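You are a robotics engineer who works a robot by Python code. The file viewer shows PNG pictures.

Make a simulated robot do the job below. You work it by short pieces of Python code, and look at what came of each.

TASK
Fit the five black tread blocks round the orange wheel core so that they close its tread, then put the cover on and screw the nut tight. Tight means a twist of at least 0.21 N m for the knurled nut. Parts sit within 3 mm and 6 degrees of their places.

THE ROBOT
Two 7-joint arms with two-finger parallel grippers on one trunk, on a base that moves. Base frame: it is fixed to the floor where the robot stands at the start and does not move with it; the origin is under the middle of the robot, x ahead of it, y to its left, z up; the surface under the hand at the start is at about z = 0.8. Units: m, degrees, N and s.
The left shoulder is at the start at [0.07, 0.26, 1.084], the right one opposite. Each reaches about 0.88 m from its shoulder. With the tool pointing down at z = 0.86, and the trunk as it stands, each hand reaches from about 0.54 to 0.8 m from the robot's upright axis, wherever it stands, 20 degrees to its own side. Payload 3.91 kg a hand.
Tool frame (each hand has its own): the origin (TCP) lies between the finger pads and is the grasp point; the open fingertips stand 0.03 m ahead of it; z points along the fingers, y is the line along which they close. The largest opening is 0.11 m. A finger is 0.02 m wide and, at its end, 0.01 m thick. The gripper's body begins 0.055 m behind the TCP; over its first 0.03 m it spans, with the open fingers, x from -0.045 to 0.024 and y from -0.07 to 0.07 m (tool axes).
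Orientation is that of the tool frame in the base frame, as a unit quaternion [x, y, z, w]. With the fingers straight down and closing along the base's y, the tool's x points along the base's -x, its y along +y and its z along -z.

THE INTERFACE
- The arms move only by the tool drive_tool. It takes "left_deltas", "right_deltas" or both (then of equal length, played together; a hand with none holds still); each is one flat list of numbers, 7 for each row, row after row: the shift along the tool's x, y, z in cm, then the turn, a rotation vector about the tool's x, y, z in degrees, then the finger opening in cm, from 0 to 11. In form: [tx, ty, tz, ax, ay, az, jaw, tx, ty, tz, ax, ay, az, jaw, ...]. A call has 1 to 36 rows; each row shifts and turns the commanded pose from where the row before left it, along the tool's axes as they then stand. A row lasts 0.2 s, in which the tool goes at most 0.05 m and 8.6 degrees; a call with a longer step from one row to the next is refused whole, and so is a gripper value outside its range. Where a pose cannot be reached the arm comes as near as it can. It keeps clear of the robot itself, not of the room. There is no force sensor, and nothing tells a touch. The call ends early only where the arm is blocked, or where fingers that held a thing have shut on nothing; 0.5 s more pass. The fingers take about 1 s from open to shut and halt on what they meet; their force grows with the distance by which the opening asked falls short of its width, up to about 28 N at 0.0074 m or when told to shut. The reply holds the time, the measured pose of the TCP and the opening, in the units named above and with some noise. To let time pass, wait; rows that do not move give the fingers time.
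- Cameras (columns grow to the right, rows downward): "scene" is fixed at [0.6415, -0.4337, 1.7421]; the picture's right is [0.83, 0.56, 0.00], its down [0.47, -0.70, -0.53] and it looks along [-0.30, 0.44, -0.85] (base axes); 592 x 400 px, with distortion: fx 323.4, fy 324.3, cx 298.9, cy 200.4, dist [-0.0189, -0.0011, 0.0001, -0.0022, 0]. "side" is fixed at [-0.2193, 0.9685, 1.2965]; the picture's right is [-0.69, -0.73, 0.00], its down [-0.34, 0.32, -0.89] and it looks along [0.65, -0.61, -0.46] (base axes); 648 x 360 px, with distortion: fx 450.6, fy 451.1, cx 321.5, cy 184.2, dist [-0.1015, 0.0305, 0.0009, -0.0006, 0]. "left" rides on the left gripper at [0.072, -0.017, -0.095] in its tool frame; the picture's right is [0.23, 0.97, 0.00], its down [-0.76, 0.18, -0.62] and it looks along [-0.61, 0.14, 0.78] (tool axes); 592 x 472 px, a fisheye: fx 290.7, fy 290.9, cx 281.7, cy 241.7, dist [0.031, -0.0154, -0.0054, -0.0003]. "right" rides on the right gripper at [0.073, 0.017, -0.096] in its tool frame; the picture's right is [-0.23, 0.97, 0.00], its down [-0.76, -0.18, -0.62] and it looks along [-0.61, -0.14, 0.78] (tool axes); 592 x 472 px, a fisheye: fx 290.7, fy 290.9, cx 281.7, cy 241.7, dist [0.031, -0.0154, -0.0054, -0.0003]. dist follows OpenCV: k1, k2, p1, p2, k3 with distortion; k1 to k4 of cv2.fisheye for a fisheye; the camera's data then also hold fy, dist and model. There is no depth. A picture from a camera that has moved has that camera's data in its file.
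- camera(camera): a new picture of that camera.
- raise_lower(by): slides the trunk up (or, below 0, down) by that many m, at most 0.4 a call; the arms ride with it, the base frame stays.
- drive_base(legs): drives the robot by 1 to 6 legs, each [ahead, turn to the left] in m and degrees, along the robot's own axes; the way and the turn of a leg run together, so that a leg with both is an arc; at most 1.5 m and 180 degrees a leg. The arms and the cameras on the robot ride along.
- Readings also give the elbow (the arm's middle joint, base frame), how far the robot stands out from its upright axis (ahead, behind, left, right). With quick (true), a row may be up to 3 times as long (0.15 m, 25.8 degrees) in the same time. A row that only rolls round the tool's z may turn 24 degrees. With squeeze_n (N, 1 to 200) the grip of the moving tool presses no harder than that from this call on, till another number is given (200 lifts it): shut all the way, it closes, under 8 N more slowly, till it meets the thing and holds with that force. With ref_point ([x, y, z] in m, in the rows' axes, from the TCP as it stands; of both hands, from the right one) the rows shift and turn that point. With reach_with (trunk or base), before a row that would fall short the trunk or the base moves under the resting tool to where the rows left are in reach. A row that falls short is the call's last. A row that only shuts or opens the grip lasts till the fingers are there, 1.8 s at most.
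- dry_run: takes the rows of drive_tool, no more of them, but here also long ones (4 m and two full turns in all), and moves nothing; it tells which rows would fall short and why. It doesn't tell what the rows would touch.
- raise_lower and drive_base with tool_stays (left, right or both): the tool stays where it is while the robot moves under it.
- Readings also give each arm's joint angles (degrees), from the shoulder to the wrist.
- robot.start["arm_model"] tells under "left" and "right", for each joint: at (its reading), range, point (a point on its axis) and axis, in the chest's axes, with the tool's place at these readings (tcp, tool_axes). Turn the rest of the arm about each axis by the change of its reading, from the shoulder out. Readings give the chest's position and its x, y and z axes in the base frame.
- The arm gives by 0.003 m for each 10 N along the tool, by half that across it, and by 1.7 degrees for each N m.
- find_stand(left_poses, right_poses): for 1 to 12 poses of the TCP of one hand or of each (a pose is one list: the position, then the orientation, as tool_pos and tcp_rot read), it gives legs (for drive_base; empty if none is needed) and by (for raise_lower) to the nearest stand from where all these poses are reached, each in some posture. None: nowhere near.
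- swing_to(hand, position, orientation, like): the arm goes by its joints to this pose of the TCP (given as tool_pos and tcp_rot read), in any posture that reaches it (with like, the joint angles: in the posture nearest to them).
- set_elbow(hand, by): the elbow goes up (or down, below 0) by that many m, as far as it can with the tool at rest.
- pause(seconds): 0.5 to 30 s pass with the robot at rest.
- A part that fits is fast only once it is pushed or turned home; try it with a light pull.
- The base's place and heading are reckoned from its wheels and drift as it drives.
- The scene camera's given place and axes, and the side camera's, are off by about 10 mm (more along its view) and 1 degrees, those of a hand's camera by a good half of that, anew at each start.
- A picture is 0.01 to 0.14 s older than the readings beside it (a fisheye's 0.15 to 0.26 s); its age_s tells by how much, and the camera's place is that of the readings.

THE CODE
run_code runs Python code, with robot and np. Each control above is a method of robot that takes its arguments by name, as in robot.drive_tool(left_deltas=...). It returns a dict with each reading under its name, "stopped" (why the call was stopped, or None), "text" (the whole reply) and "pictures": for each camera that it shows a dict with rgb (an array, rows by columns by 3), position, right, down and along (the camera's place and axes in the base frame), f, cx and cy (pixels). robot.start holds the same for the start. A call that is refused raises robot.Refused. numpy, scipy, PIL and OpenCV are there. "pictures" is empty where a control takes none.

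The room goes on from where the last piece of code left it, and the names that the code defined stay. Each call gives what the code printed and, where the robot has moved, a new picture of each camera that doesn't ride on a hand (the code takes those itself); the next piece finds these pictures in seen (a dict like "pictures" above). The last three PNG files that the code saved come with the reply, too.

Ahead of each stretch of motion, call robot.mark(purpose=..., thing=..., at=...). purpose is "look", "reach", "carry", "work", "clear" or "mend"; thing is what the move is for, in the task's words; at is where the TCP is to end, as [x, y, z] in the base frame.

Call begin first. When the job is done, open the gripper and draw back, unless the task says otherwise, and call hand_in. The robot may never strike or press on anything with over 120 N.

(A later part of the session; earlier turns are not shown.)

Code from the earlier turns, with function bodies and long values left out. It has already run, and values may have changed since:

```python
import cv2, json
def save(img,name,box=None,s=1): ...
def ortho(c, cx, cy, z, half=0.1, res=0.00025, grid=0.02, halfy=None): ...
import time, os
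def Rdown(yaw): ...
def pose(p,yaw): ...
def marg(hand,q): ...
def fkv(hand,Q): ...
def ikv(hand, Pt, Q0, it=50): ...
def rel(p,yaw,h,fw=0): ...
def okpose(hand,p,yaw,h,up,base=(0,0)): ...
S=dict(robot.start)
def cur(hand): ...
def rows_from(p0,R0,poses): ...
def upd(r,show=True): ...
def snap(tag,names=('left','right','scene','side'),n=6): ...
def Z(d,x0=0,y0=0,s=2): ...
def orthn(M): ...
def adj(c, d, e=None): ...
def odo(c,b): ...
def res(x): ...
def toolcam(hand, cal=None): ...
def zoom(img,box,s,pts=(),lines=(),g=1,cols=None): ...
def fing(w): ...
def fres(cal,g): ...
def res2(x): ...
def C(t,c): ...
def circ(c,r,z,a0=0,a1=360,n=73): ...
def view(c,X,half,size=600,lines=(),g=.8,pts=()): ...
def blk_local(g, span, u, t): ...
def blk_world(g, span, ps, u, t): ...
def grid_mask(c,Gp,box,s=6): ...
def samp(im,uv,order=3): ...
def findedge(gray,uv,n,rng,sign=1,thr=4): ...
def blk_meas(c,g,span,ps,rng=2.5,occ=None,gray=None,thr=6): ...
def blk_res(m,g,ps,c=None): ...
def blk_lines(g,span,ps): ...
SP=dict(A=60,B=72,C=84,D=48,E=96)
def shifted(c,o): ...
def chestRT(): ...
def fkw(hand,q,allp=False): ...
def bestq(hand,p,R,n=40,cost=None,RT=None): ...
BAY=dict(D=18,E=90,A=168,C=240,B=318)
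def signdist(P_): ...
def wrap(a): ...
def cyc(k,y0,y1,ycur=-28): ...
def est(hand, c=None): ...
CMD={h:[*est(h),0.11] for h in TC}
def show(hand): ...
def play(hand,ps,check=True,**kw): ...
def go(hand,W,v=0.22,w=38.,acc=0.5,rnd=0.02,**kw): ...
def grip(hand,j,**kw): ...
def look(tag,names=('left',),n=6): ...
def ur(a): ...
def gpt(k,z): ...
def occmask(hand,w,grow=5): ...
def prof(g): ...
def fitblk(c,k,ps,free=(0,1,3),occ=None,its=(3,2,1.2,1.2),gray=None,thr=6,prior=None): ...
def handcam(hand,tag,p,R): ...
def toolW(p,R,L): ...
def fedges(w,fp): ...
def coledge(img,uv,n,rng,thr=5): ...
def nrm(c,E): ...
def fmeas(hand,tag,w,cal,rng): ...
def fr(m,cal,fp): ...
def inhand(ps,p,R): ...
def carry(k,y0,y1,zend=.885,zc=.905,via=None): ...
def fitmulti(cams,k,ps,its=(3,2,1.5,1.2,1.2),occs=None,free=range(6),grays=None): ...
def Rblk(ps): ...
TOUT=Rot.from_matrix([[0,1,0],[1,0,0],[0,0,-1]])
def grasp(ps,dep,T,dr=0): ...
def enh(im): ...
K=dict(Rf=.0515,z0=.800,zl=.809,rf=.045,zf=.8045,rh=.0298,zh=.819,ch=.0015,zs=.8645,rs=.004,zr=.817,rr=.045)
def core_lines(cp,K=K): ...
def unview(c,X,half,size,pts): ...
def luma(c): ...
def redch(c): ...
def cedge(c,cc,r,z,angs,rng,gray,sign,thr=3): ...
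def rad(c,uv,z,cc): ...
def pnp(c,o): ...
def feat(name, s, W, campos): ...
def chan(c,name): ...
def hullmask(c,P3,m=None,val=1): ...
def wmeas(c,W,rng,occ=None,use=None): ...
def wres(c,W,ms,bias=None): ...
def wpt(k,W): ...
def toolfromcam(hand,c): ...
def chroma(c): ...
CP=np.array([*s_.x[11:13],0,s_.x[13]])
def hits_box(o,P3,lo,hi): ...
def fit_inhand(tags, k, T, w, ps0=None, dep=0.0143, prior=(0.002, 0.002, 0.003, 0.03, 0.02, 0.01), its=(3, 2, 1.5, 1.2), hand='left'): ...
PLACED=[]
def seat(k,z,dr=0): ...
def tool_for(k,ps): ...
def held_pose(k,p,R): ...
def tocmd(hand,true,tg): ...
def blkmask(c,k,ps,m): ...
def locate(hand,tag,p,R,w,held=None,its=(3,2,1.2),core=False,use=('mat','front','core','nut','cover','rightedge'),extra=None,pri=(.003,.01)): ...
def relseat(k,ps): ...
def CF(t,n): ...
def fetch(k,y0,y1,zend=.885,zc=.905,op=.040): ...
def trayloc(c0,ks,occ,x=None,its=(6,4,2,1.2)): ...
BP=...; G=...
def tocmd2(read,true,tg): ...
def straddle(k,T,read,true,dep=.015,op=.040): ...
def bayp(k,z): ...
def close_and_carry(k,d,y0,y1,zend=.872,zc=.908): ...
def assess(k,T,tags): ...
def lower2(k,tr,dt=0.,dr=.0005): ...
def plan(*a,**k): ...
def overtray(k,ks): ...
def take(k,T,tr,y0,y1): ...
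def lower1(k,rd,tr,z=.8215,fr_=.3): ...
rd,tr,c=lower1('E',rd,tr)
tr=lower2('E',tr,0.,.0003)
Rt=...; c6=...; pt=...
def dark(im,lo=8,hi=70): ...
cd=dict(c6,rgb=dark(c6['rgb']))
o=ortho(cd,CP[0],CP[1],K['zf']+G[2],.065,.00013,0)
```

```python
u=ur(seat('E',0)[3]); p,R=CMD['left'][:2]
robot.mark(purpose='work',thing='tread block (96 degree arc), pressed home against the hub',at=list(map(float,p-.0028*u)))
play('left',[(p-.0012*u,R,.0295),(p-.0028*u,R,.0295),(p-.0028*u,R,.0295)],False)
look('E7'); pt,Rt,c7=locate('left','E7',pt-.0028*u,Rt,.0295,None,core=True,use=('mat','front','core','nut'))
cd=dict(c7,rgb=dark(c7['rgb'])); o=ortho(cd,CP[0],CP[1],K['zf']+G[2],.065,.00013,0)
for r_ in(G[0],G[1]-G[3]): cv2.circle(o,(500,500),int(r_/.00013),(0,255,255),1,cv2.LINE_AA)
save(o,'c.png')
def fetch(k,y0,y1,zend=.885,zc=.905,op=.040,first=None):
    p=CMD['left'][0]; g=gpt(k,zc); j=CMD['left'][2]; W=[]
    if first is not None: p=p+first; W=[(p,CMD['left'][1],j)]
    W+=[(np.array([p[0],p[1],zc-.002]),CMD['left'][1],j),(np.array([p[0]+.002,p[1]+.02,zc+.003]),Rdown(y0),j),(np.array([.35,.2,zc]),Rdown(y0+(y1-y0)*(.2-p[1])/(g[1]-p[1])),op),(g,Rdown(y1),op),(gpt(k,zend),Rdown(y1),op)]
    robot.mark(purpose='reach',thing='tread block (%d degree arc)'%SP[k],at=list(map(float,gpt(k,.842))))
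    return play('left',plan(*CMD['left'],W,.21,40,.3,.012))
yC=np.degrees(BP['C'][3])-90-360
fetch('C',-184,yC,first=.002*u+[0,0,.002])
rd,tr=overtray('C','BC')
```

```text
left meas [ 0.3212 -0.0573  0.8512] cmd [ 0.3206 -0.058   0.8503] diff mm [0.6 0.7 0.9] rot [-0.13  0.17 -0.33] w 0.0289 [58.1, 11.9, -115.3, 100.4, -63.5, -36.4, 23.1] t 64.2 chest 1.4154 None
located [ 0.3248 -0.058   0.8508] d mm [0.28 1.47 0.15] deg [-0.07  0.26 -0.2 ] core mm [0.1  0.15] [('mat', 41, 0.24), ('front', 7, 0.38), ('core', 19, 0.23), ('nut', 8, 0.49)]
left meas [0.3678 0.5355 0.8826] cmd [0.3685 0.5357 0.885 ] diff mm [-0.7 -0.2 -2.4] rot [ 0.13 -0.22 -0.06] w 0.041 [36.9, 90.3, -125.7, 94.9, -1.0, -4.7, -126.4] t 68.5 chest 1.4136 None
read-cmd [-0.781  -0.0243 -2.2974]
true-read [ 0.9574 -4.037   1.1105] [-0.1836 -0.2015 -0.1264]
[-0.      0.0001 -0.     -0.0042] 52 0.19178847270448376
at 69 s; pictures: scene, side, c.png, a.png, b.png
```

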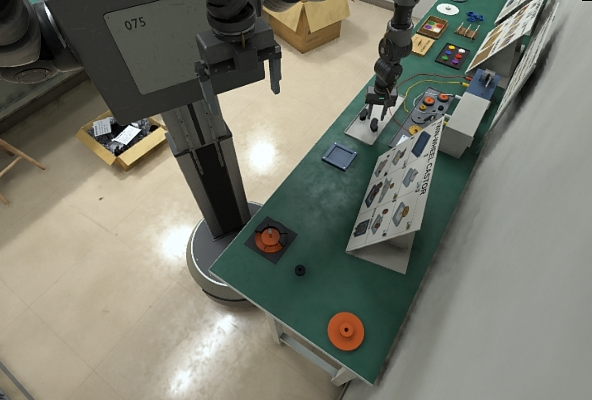

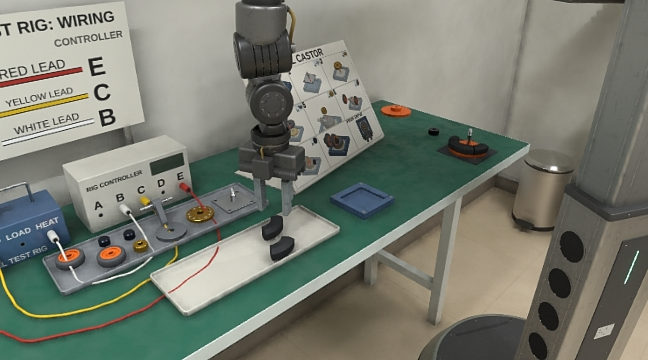

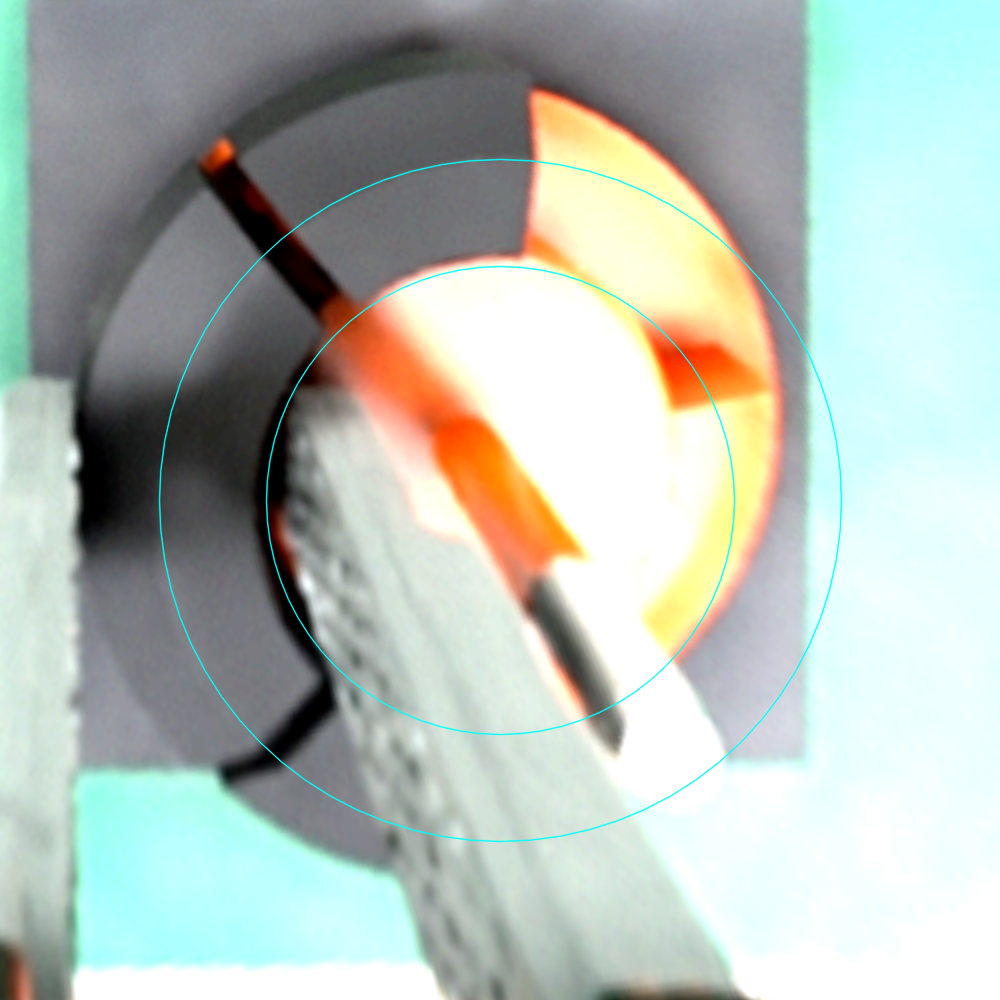

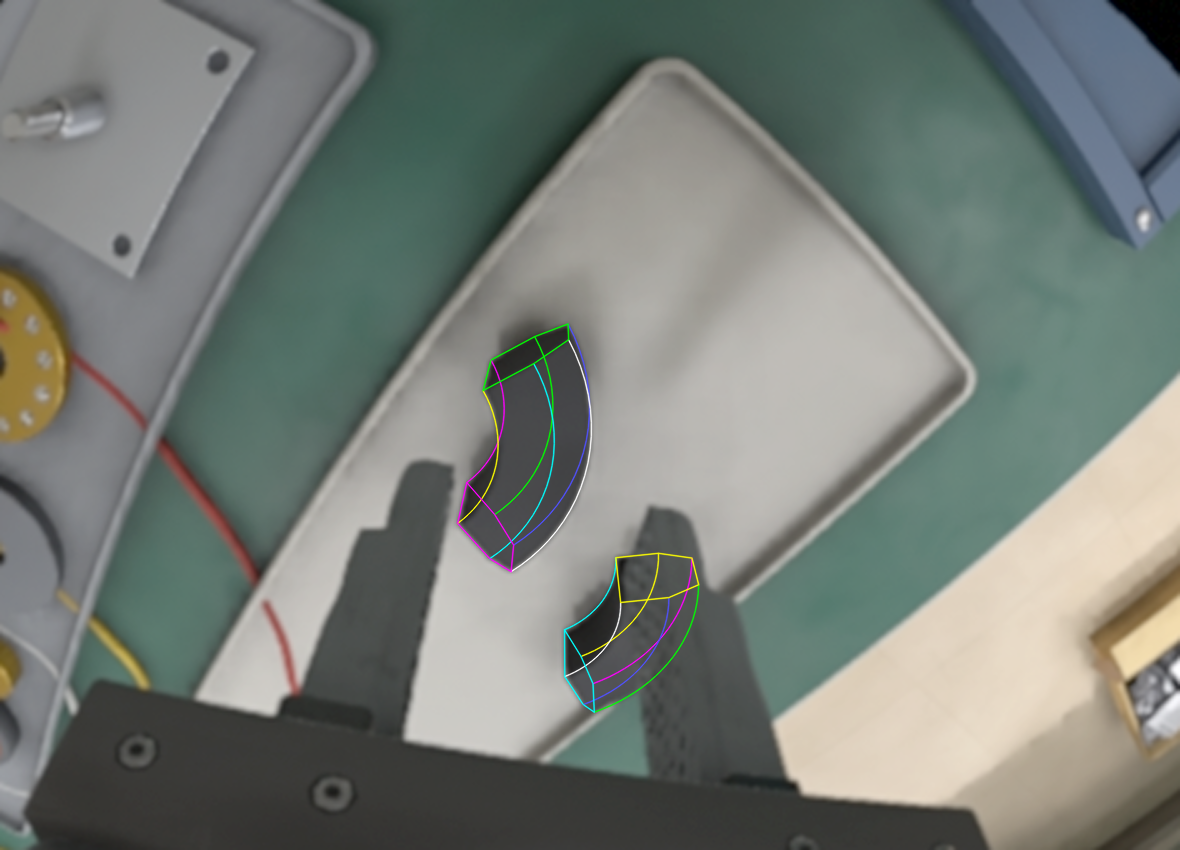

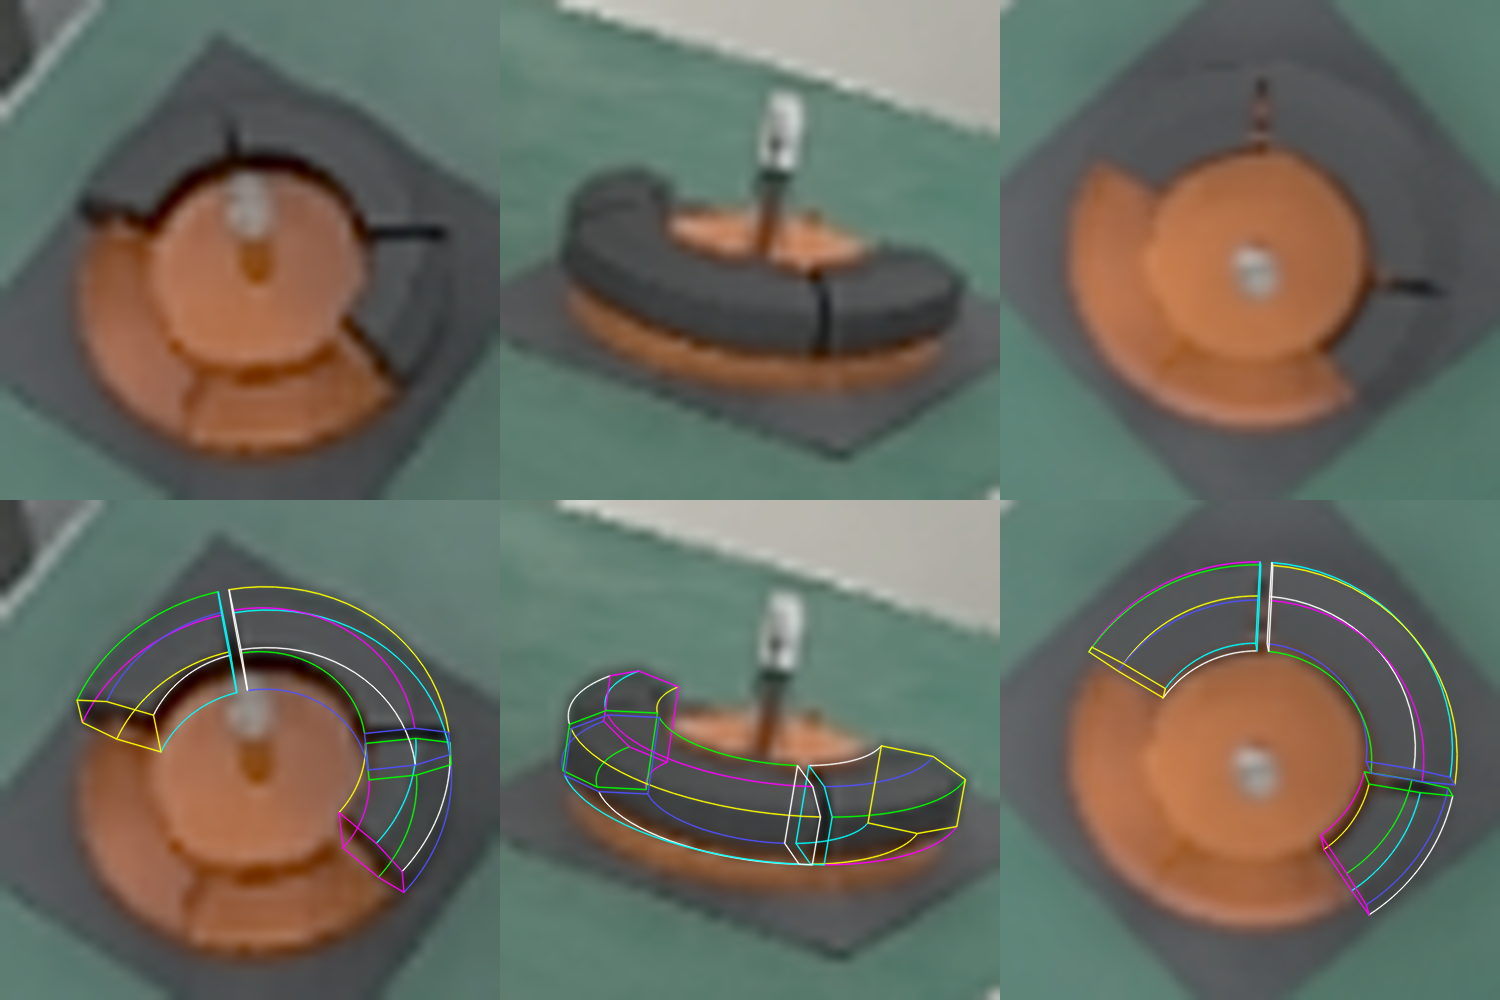

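```python
def take(k,T,tr,y0,y1):
    d=straddle(k,T,CMD['left'][:2],tr,dep=.0142)
    assert np.linalg.norm(d)<.004
    close_and_carry(k,d*[.7,.7,1 if d[2]<0 else .7] if np.linalg.norm(d)>.0008 else d*0,y0,y1,zc=.915)
    return assess(k,T,[k+'2',k+'3'])
OFFC=np.array([-.004,.002,0])
rd,tr,c=take('C',TOUT,tr,yC,BAY['C']+np.degrees(CP[3])-90-360)
```

```text
left meas [0.3692 0.5385 0.8416] cmd [0.3683 0.5398 0.8421] diff mm [ 0.9 -1.3 -0.5] rot [-0.14 -0.15 -0.16] w 0.041 [32.3, 82.5, -127.3, 86.5, 4.2, -2.8, -121.9] t 70.1 chest 1.4136 None
offset mm (radial,tang,up) [1.14 0.53 0.38] yaw -0.05 54 0.22
left meas [0.3687 0.5383 0.8418] cmd [0.3677 0.5391 0.8424] diff mm [ 1.  -0.8 -0.6] rot [-0.18  0.01 -0.01] w 0.0238 [32.3, 82.5, -127.2, 86.6, 4.2, -2.8, -121.9] t 71.2 chest 1.4136 None
left meas [ 0.3007 -0.1336  0.8713] cmd [ 0.2985 -0.1319  0.872 ] diff mm [ 2.2 -1.7 -0.7] rot [-0.2  -0.3  -0.09] w 0.0238 [61.8, -0.1, -115.2, 93.5, -66.6, -30.0, -0.2] t 76.4 chest 1.4145 None
in hand mm [-0.02  0.14  2.04] deg [0.62 0.6  0.08] [29] rms 0.20 [0.0883 0.1725 0.2756 0.1891 0.3136 0.2259]
in hand mm [0.02 0.12 2.08] deg [0.58 0.6  0.17] [29, 25] rms 0.31 [0.1056 0.1921 0.3286 0.2284 0.3495 0.2668]
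located [ 0.3037 -0.1354  0.8731] d mm [ 0.2  -0.47  1.38] deg [-0.33 -0.08 -0.07] core mm [-1.04  0.16] [('mat', 39, 0.17), ('front', 9, 0.28), ('rightedge', 9, 0.1), ('core', 10, 0.29)]
radial 0.92 tang 2.35 up 29.59 mm, yaw 0.40 tilt 1.23 -0.16 cmd-read [-0.9924  1.0857  0.2864]
at 76 s; pictures: scene, side, a.png, b.png
```

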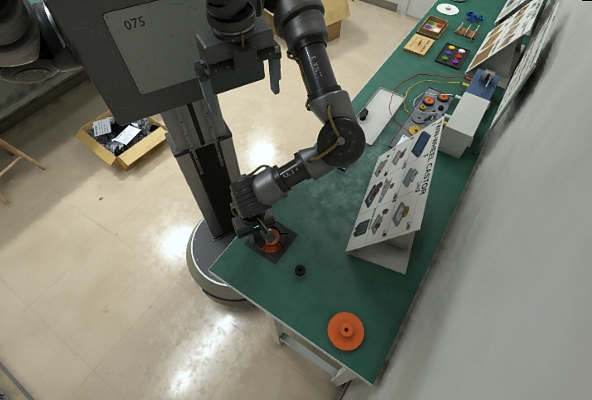

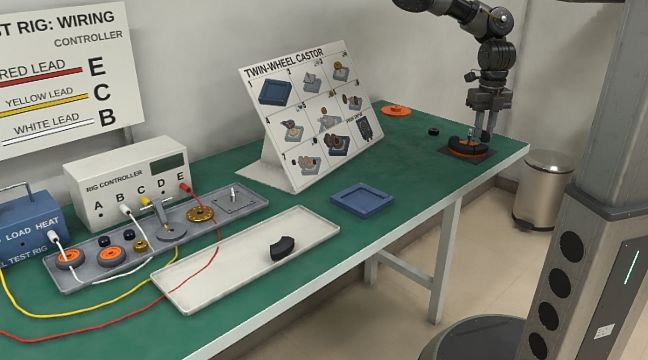

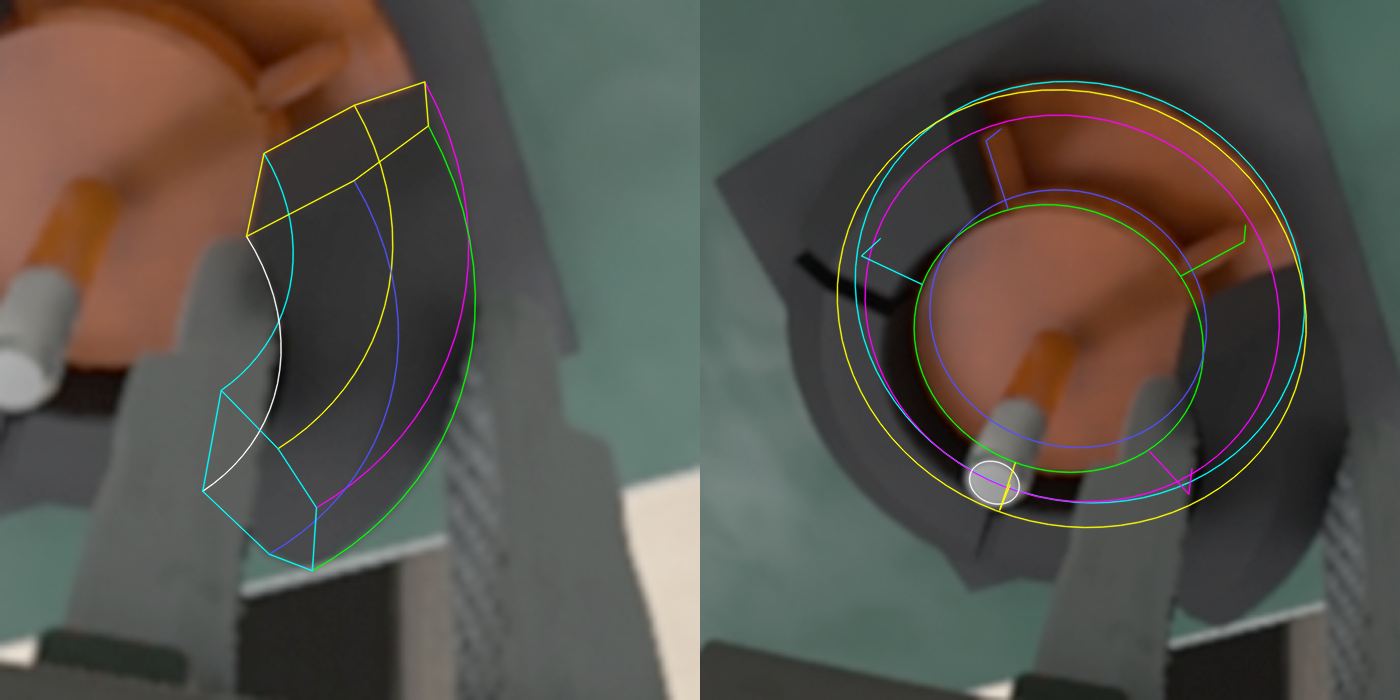

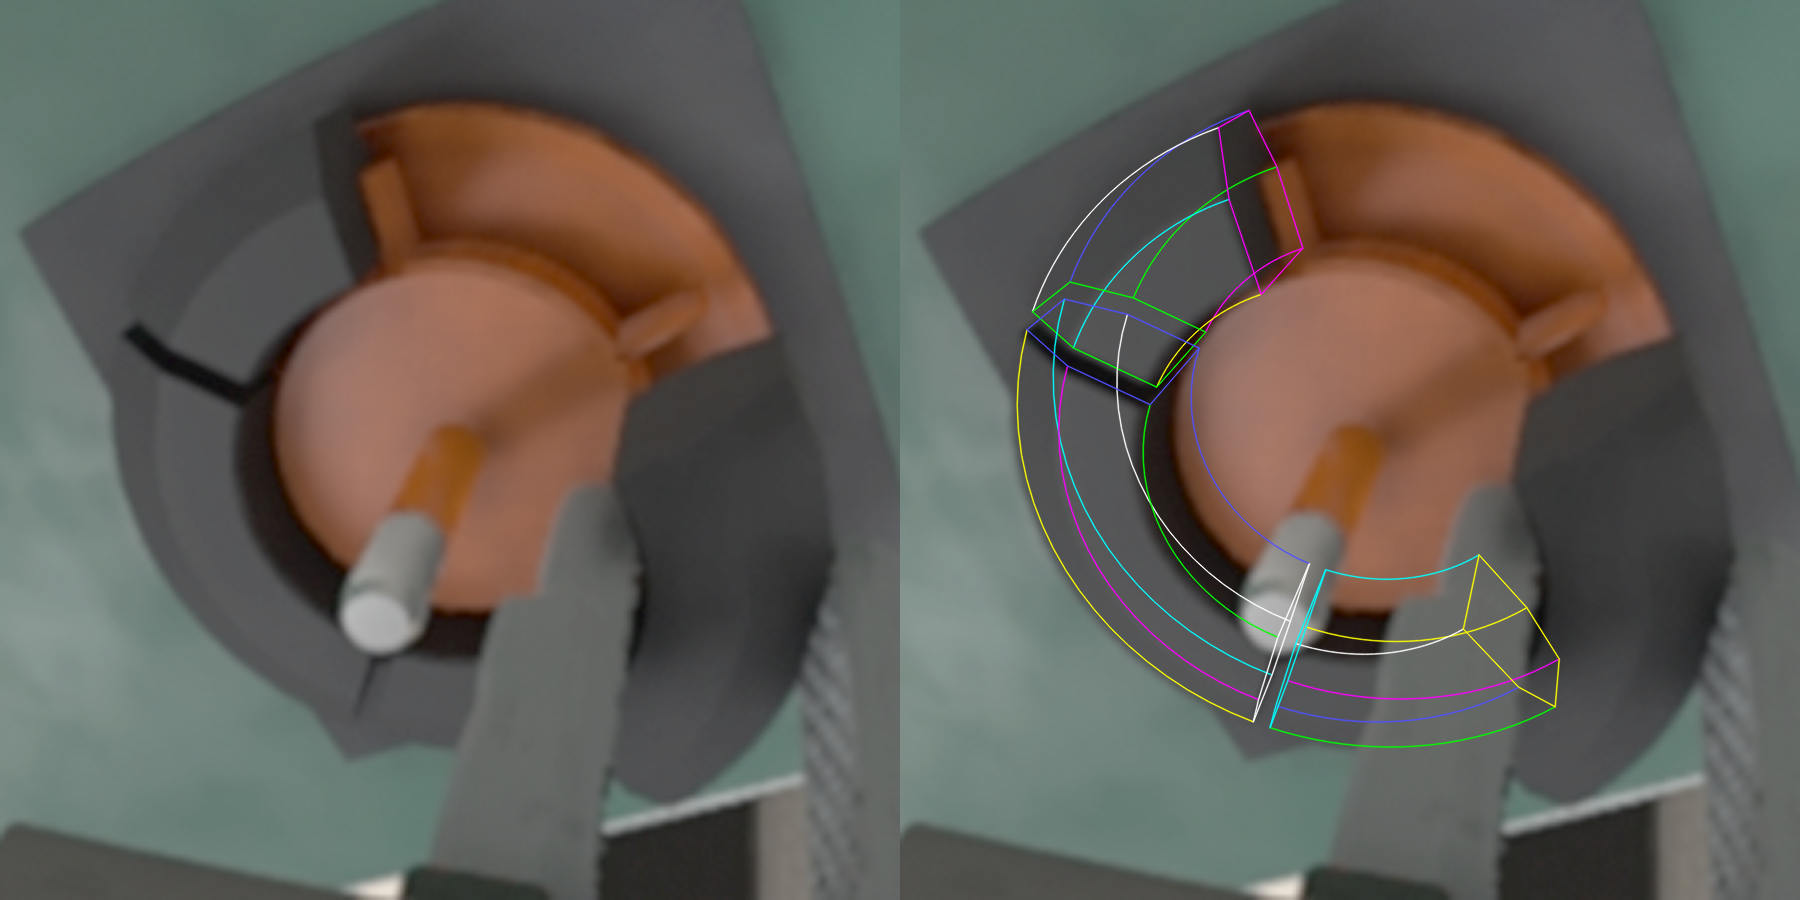

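```python
rd,tr,c=lower1('C',rd,tr); os.replace('a.png','b.png')
hp=held_pose('C',*tr)
if np.linalg.norm((hp[:3]-seat('C',0,.0003)[:3])[:2])<.0013: tr=lower2('C',tr,0.,.0002)
```

```text
left meas [ 0.2983 -0.1321  0.857 ] cmd [ 0.2977 -0.1309  0.8566] diff mm [ 0.6 -1.2  0.4] rot [-0.05 -0.11 -0.16] w 0.0241 [60.4, -0.1, -115.8, 90.3, -64.7, -28.7, -3.8] t 77.6 chest 1.4146 None
located [ 0.3023 -0.1335  0.8573] d mm [-0.29  0.65 -0.49] deg [ 0.18  0.12 -0.14] core mm [1.21 1.54] [('mat', 38, 0.19), ('front', 11, 0.46), ('rightedge', 8, 0.1), ('core', 9, 0.47)]
radial -0.16 tang -0.71 up 13.76 mm, yaw -0.14 tilt -0.20 0.09 cmd-read [-0.1578  1.1539 -0.03  ]
left meas [ 0.2994 -0.1321  0.8509] cmd [ 0.298  -0.1315  0.8491] diff mm [ 1.4 -0.6  1.8] rot [ 0.04 -0.31  0.06] w 0.0241 [59.9, -0.4, -116.0, 89.2, -64.1, -29.0, -4.2] t 78.8 chest 1.4146 None
located [ 0.3027 -0.1347  0.8512] d mm [ 0.05 -0.61  1.43] deg [ 0.12 -0.05  0.4 ] core mm [1.2  1.72] [('mat', 37, 0.24), ('front', 10, 0.37), ('rightedge', 8, 0.15), ('core', 9, 0.59)]
radial 0.62 tang 0.34 up 7.73 mm, yaw 0.40 tilt -0.02 0.13
left meas [ 0.2985 -0.1326  0.8499] cmd [ 0.298  -0.1315  0.8491] diff mm [ 0.5 -1.1  0.8] rot [-0.02 -0.53 -0.08] w 0.0326 [59.8, -0.6, -116.1, 89.2, -64.2, -29.3, -4.0] t 79.6 chest 1.4145 None
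located [ 0.3018 -0.1354  0.8511] d mm [-0.89 -0.74 -0.13] deg [-0.01 -0.27 -0.19] core mm [ 0.52 -0.2 ] [('mat', 34, 0.26), ('front', 10, 0.41), ('rightedge', 8, 0.15), ('core', 13, 0.38)]
at 80 s; pictures: scene, side, b.png, a.png
```

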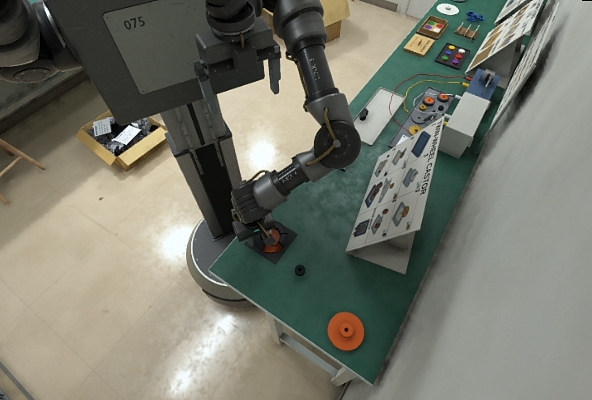

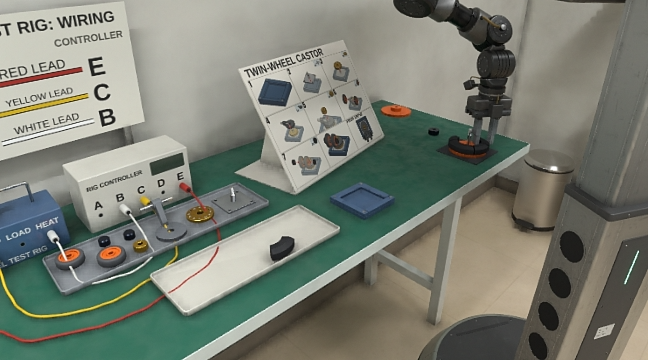

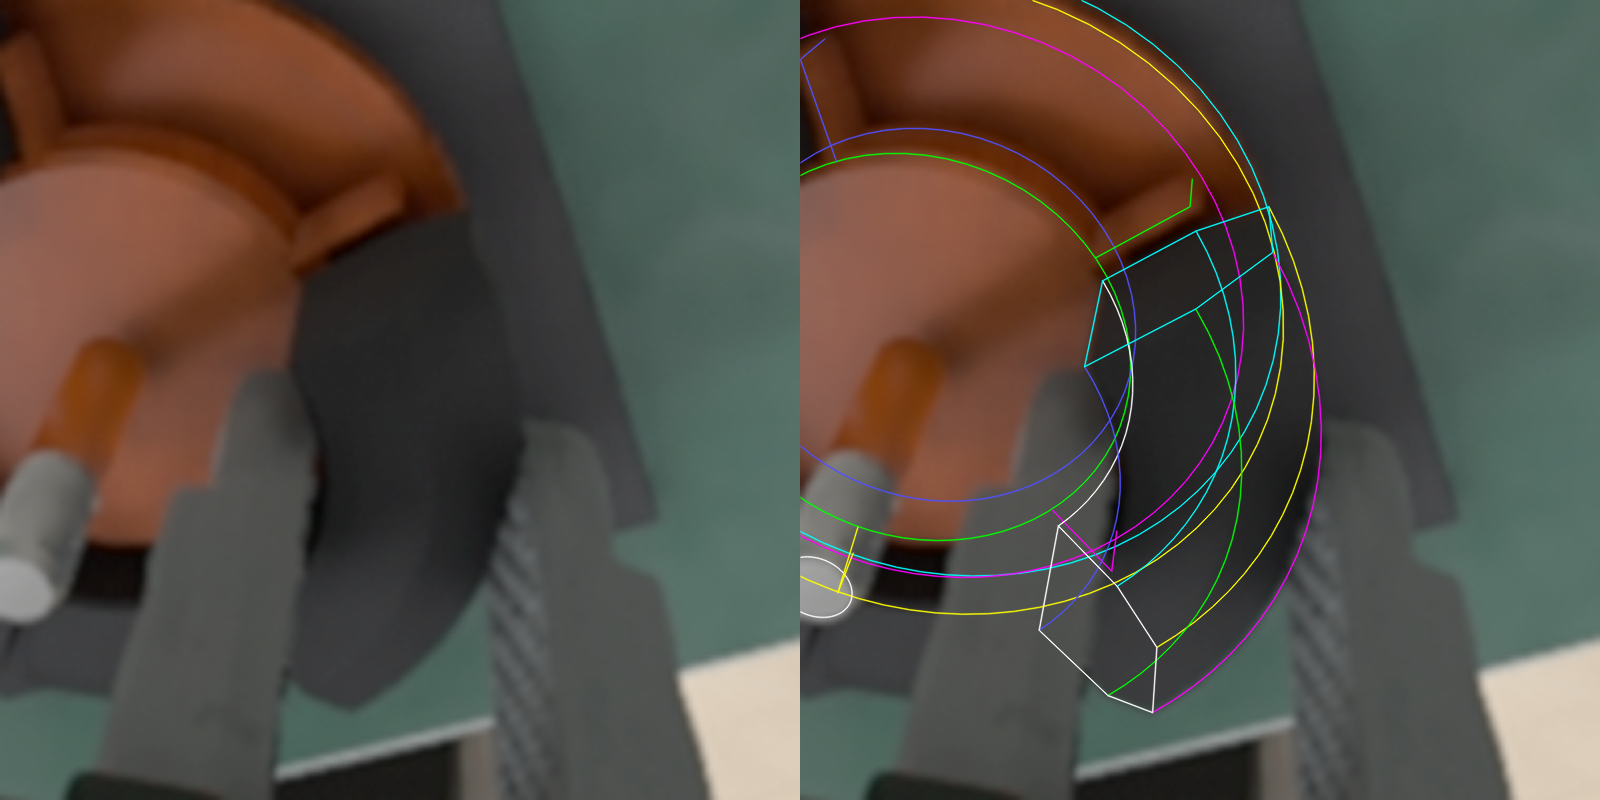

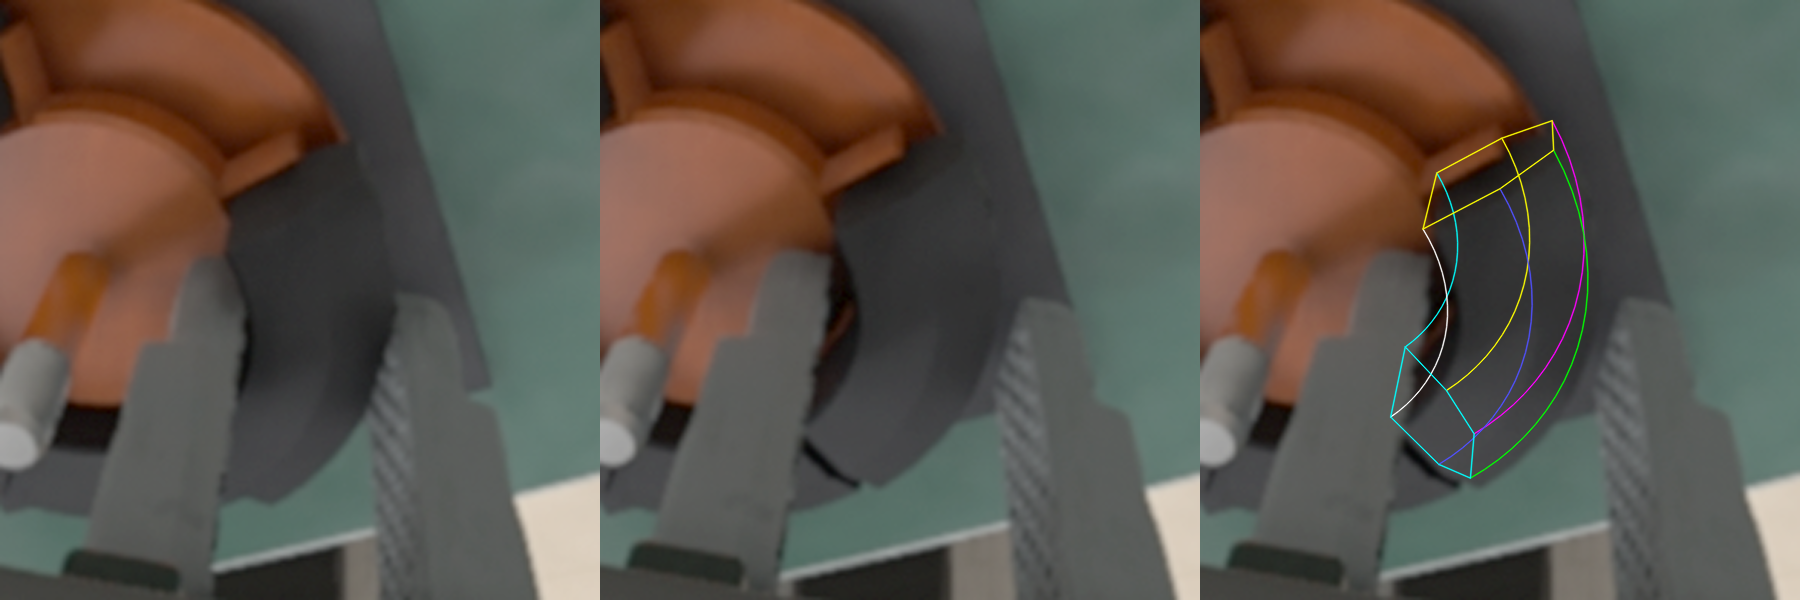

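```python
def topview(c,lo=8,hi=70):
    cd=dict(c,rgb=dark(c['rgb'],lo,hi)); o=ortho(cd,CP[0],CP[1],K['zf']+G[2],.065,.00013,0)
    for r_ in(G[0],G[1]-G[3]): cv2.circle(o,(500,500),int(r_/.00013),(0,255,255),1,cv2.LINE_AA)
    return o
pt,Rt,c6=locate('left','C6',*tr,.033,None,core=False,its=(1.5,1.2))
save(topview(c6),'b.png'); cd=dict(c6,rgb=dark(c6['rgb']))
save(np.hstack([view(cd,[*CP[:2],.82],0.075,900,L,1) for L in([],[l for k in 'EDAC' for i,l in enumerate(blk_lines(G,SP[k],seat(k,K['zf']))) if i>=3])]),'a.png')
```

```text
located [ 0.3015 -0.1352  0.8511] d mm [-0.25  0.2  -0.03] deg [-0.08 -0.17 -0.02] core mm [ 0.01 -0.  ] [('mat', 36, 0.33), ('front', 10, 0.5), ('rightedge', 8, 0.07), ('core', 10, 0.54)]
at 80 s; pictures: b.png, a.png
```

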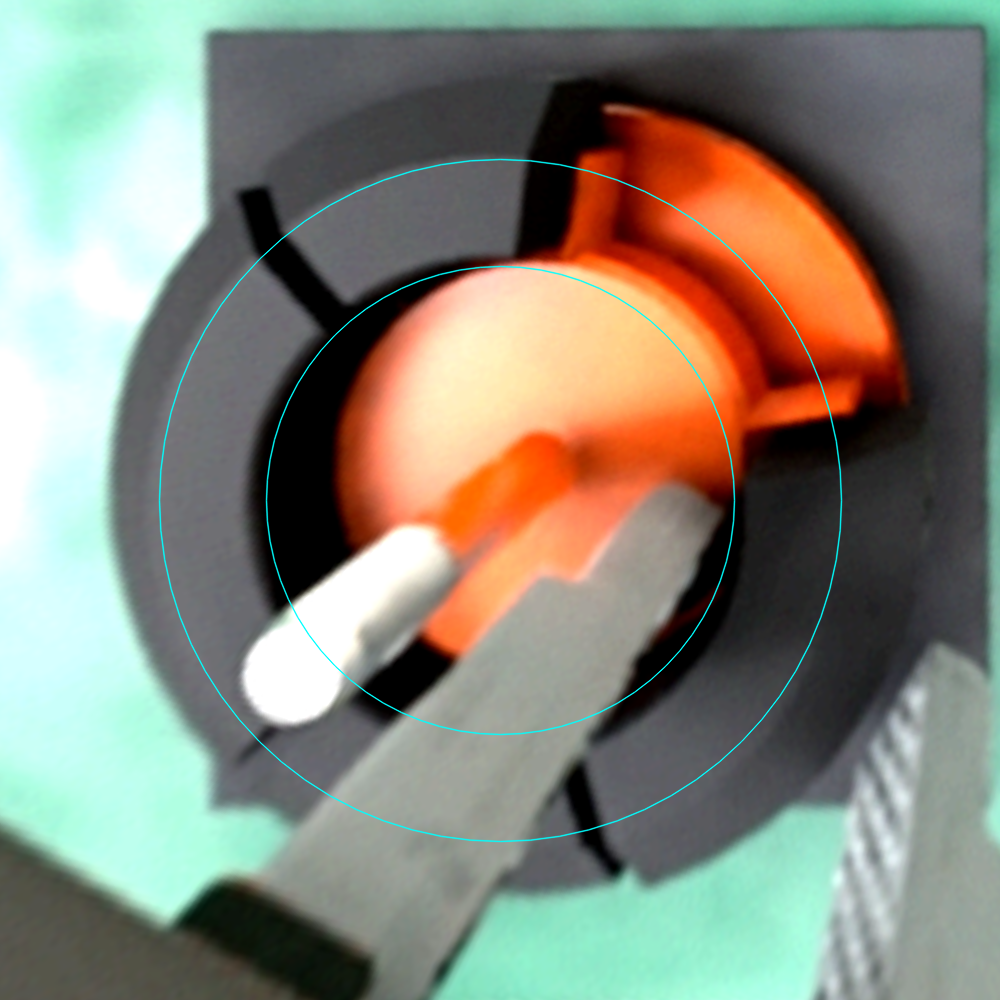

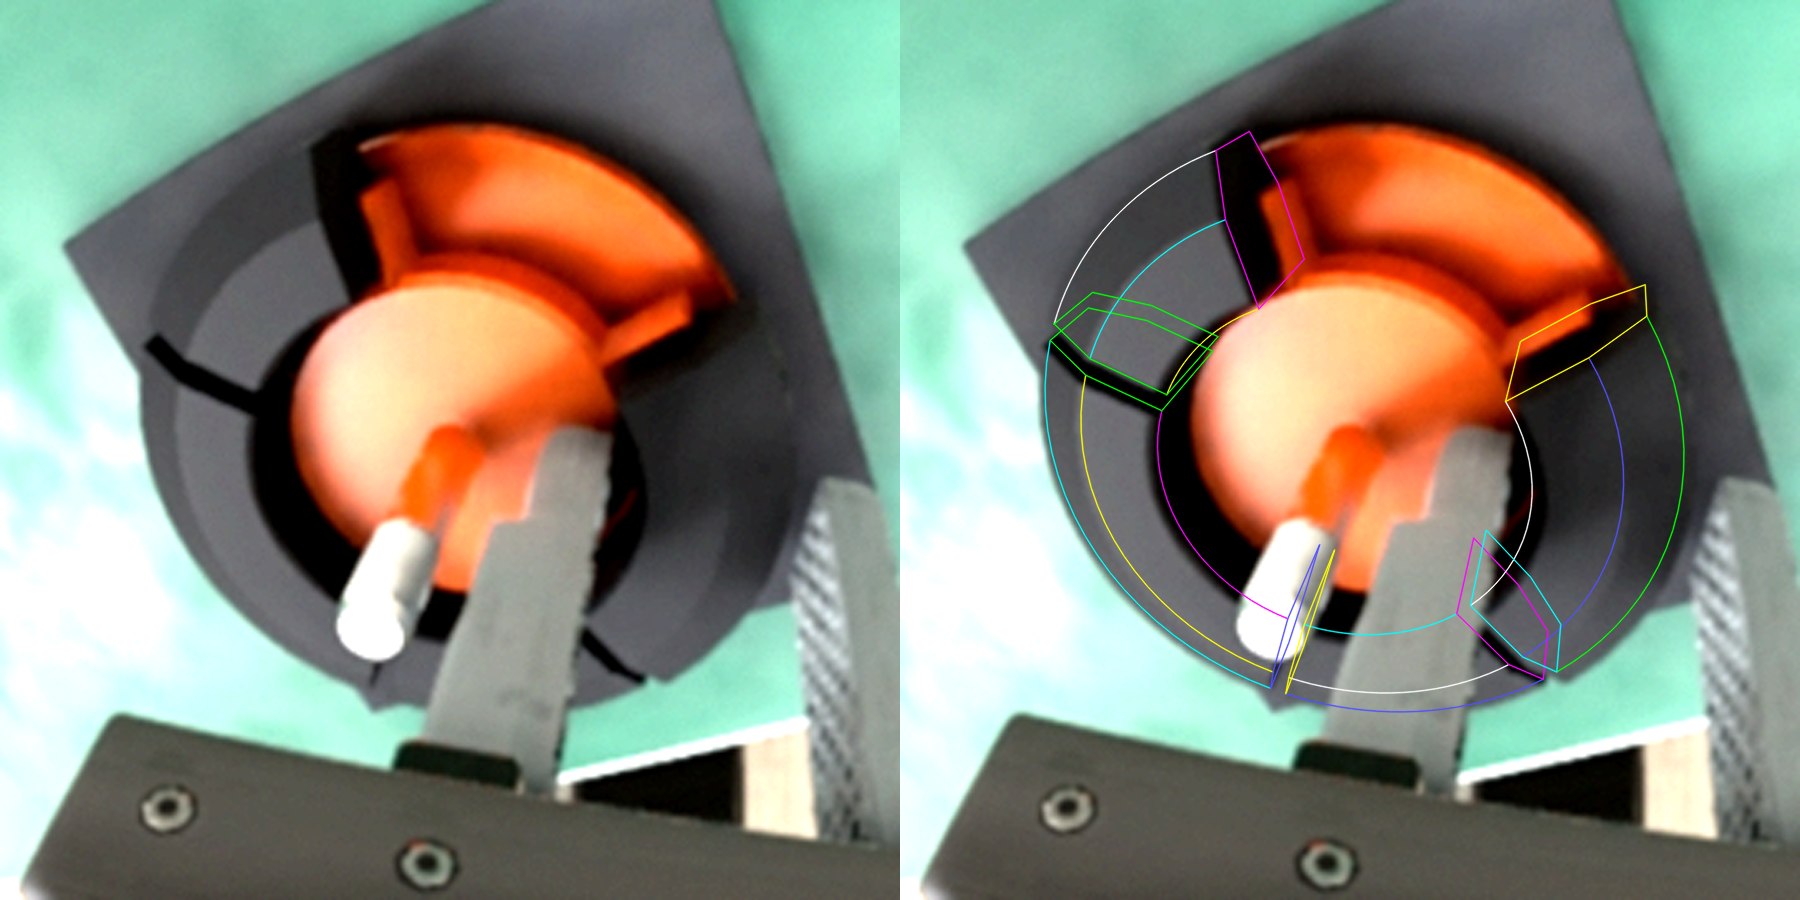

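```python
def nudge(k,tr,sh,op=.0285):
    u=ur(seat(k,0)[3]); p,R=CMD['left'][:2]
    robot.mark(purpose='work',thing='tread block (%d degree arc), pressed home against the hub'%SP[k],at=list(map(float,p-sh*u)))
    play('left',[(p-f*sh*u,R,op) for f in(.3,.7,1,1,1)],False)
    look(k+'7'); pt,Rt,c7=locate('left',k+'7',tr[0]-sh*u,tr[1],op,None,core=False); print('pad r',np.linalg.norm(pt[:2]-CP[:2])+S['left_width']/2)
    save(topview(c7),'b.png'); cd=dict(c7,rgb=dark(c7['rgb']))
    save(np.hstack([view(cd,[*CP[:2],.82],0.075,900,L,1) for L in([],[l for k in PLACED for i,l in enumerate(blk_lines(G,SP[k],seat(k,K['zf']))) if i>=3])]),'a.png')
    return pt,Rt
tr=nudge('C',(pt,Rt),.0045)
```

```text
left meas [ 0.2995 -0.1297  0.8507] cmd [ 0.3004 -0.1276  0.8491] diff mm [-0.9 -2.1  1.6] rot [-0.18 -0.25 -0.19] w 0.0282 [59.9, 0.2, -116.1, 89.8, -63.7, -29.2, -4.5] t 80.7 chest 1.4145 None
located [ 0.3029 -0.1329  0.8513] d mm [-0.97 -1.5   0.26] deg [-0.14  0.36 -0.09] core mm [ 0.01 -0.  ] [('mat', 37, 0.36), ('front', 10, 0.39), ('rightedge', 8, 0.07), ('core', 12, 0.59)]
pad r 0.05431269823480377
at 81 s; pictures: scene, side, b.png, a.png
```

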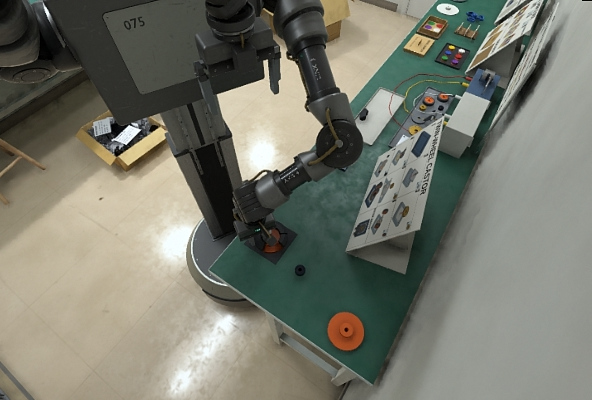

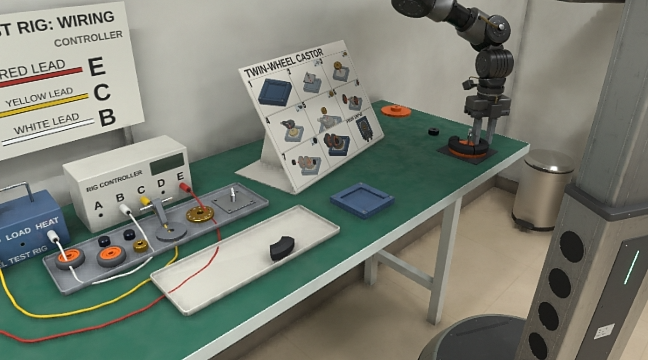

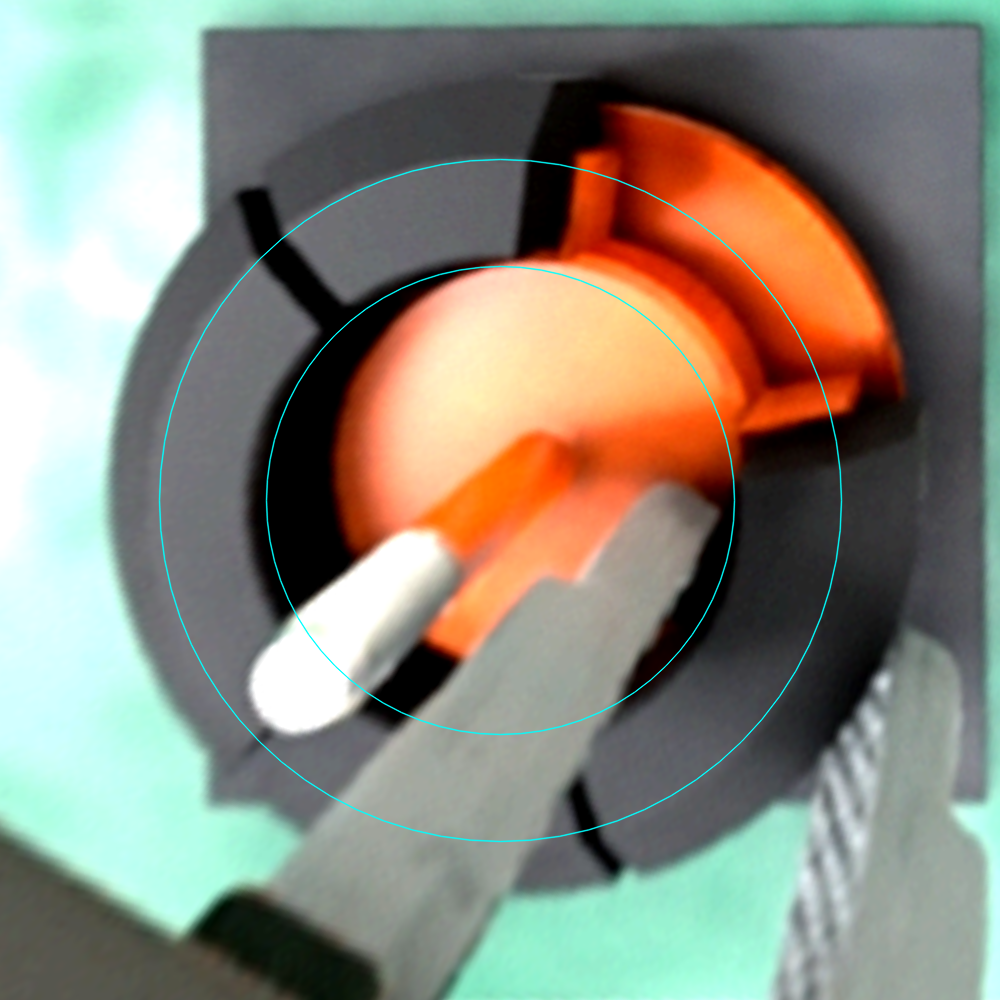

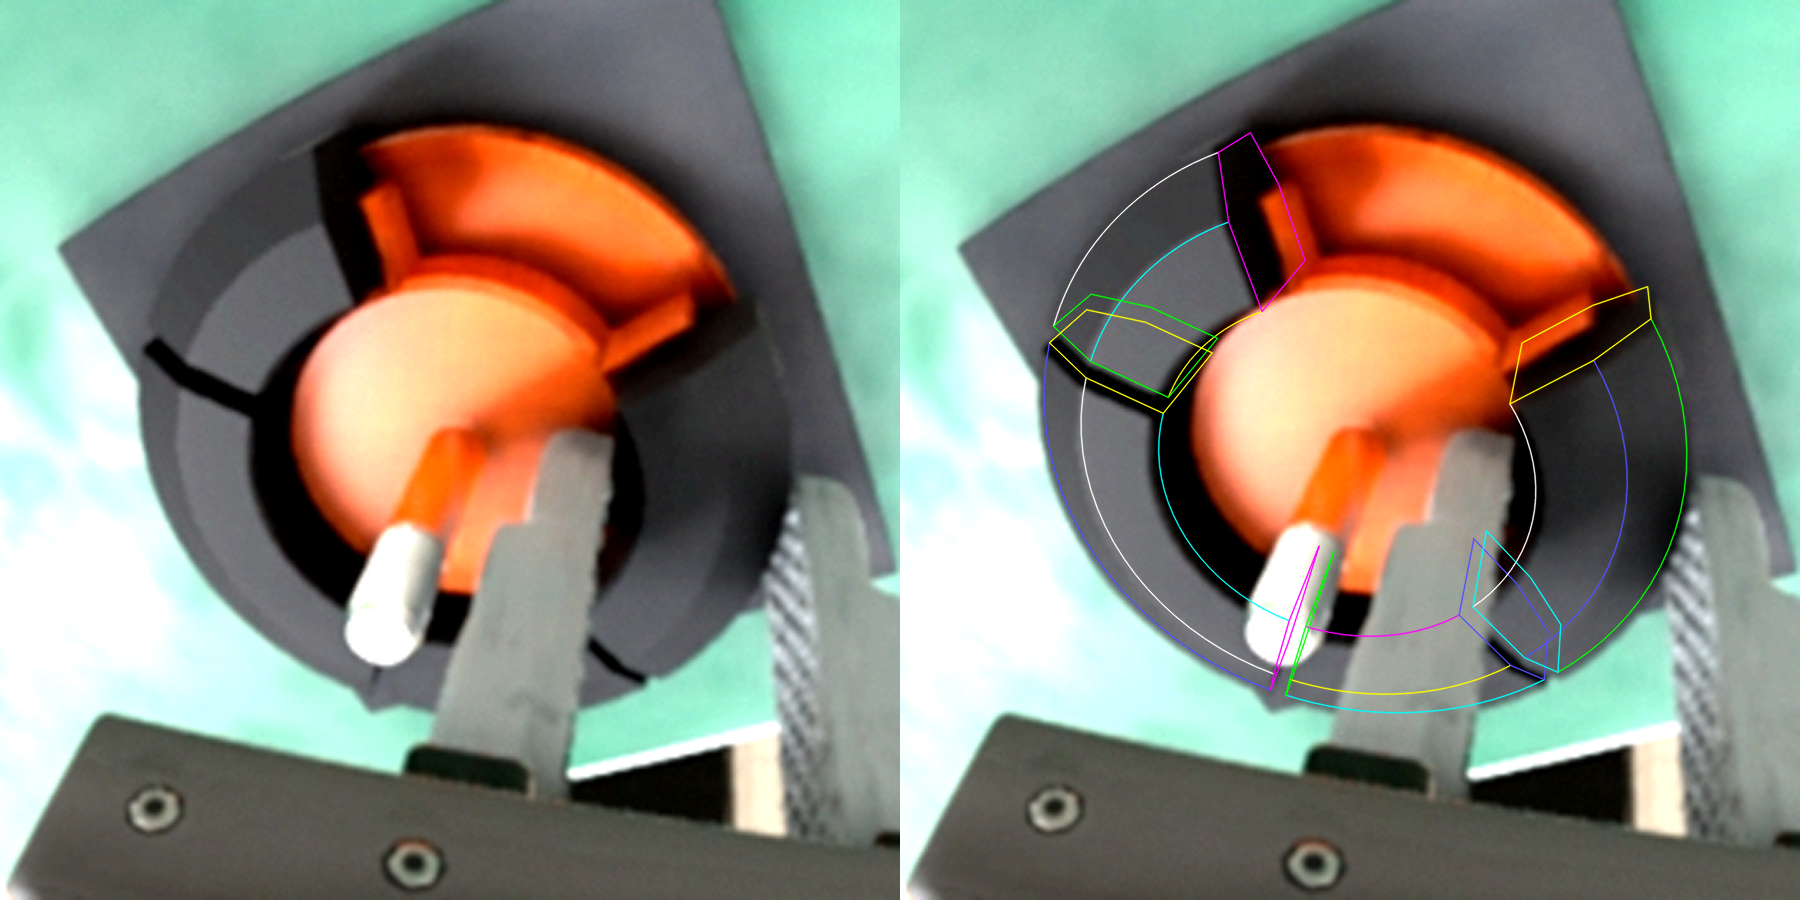

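```python
_seat=seat
def seat(k,z,dr=0): return _seat(k,z,dr+.0009)
u=ur(seat('C',0)[3]); yB=np.degrees(BP['B'][3])-90-360
fetch('B',-214,yB,first=.0035*u+[0,0,.002],zc=.908)
rd,tr=overtray('B','B')
```

```text
left meas [0.3064 0.5668 0.8841] cmd [0.3061 0.5666 0.885 ] diff mm [ 0.3  0.2 -0.9] rot [-0.32 -0.03  0.14] w 0.0395 [21.0, 88.9, -125.8, 93.7, 15.0, -4.4, -141.9] t 85.6 chest 1.4143 None
read-cmd [-0.6097  0.4701 -0.5974]
true-read [ 2.0268 -4.5504 -0.0437] [0.4579 0.1971 0.1709]
[ 0.     -0.      0.     -0.0004] 46 0.2948502005673779
at 86 s; pictures: scene, side, a.png, b.png
```

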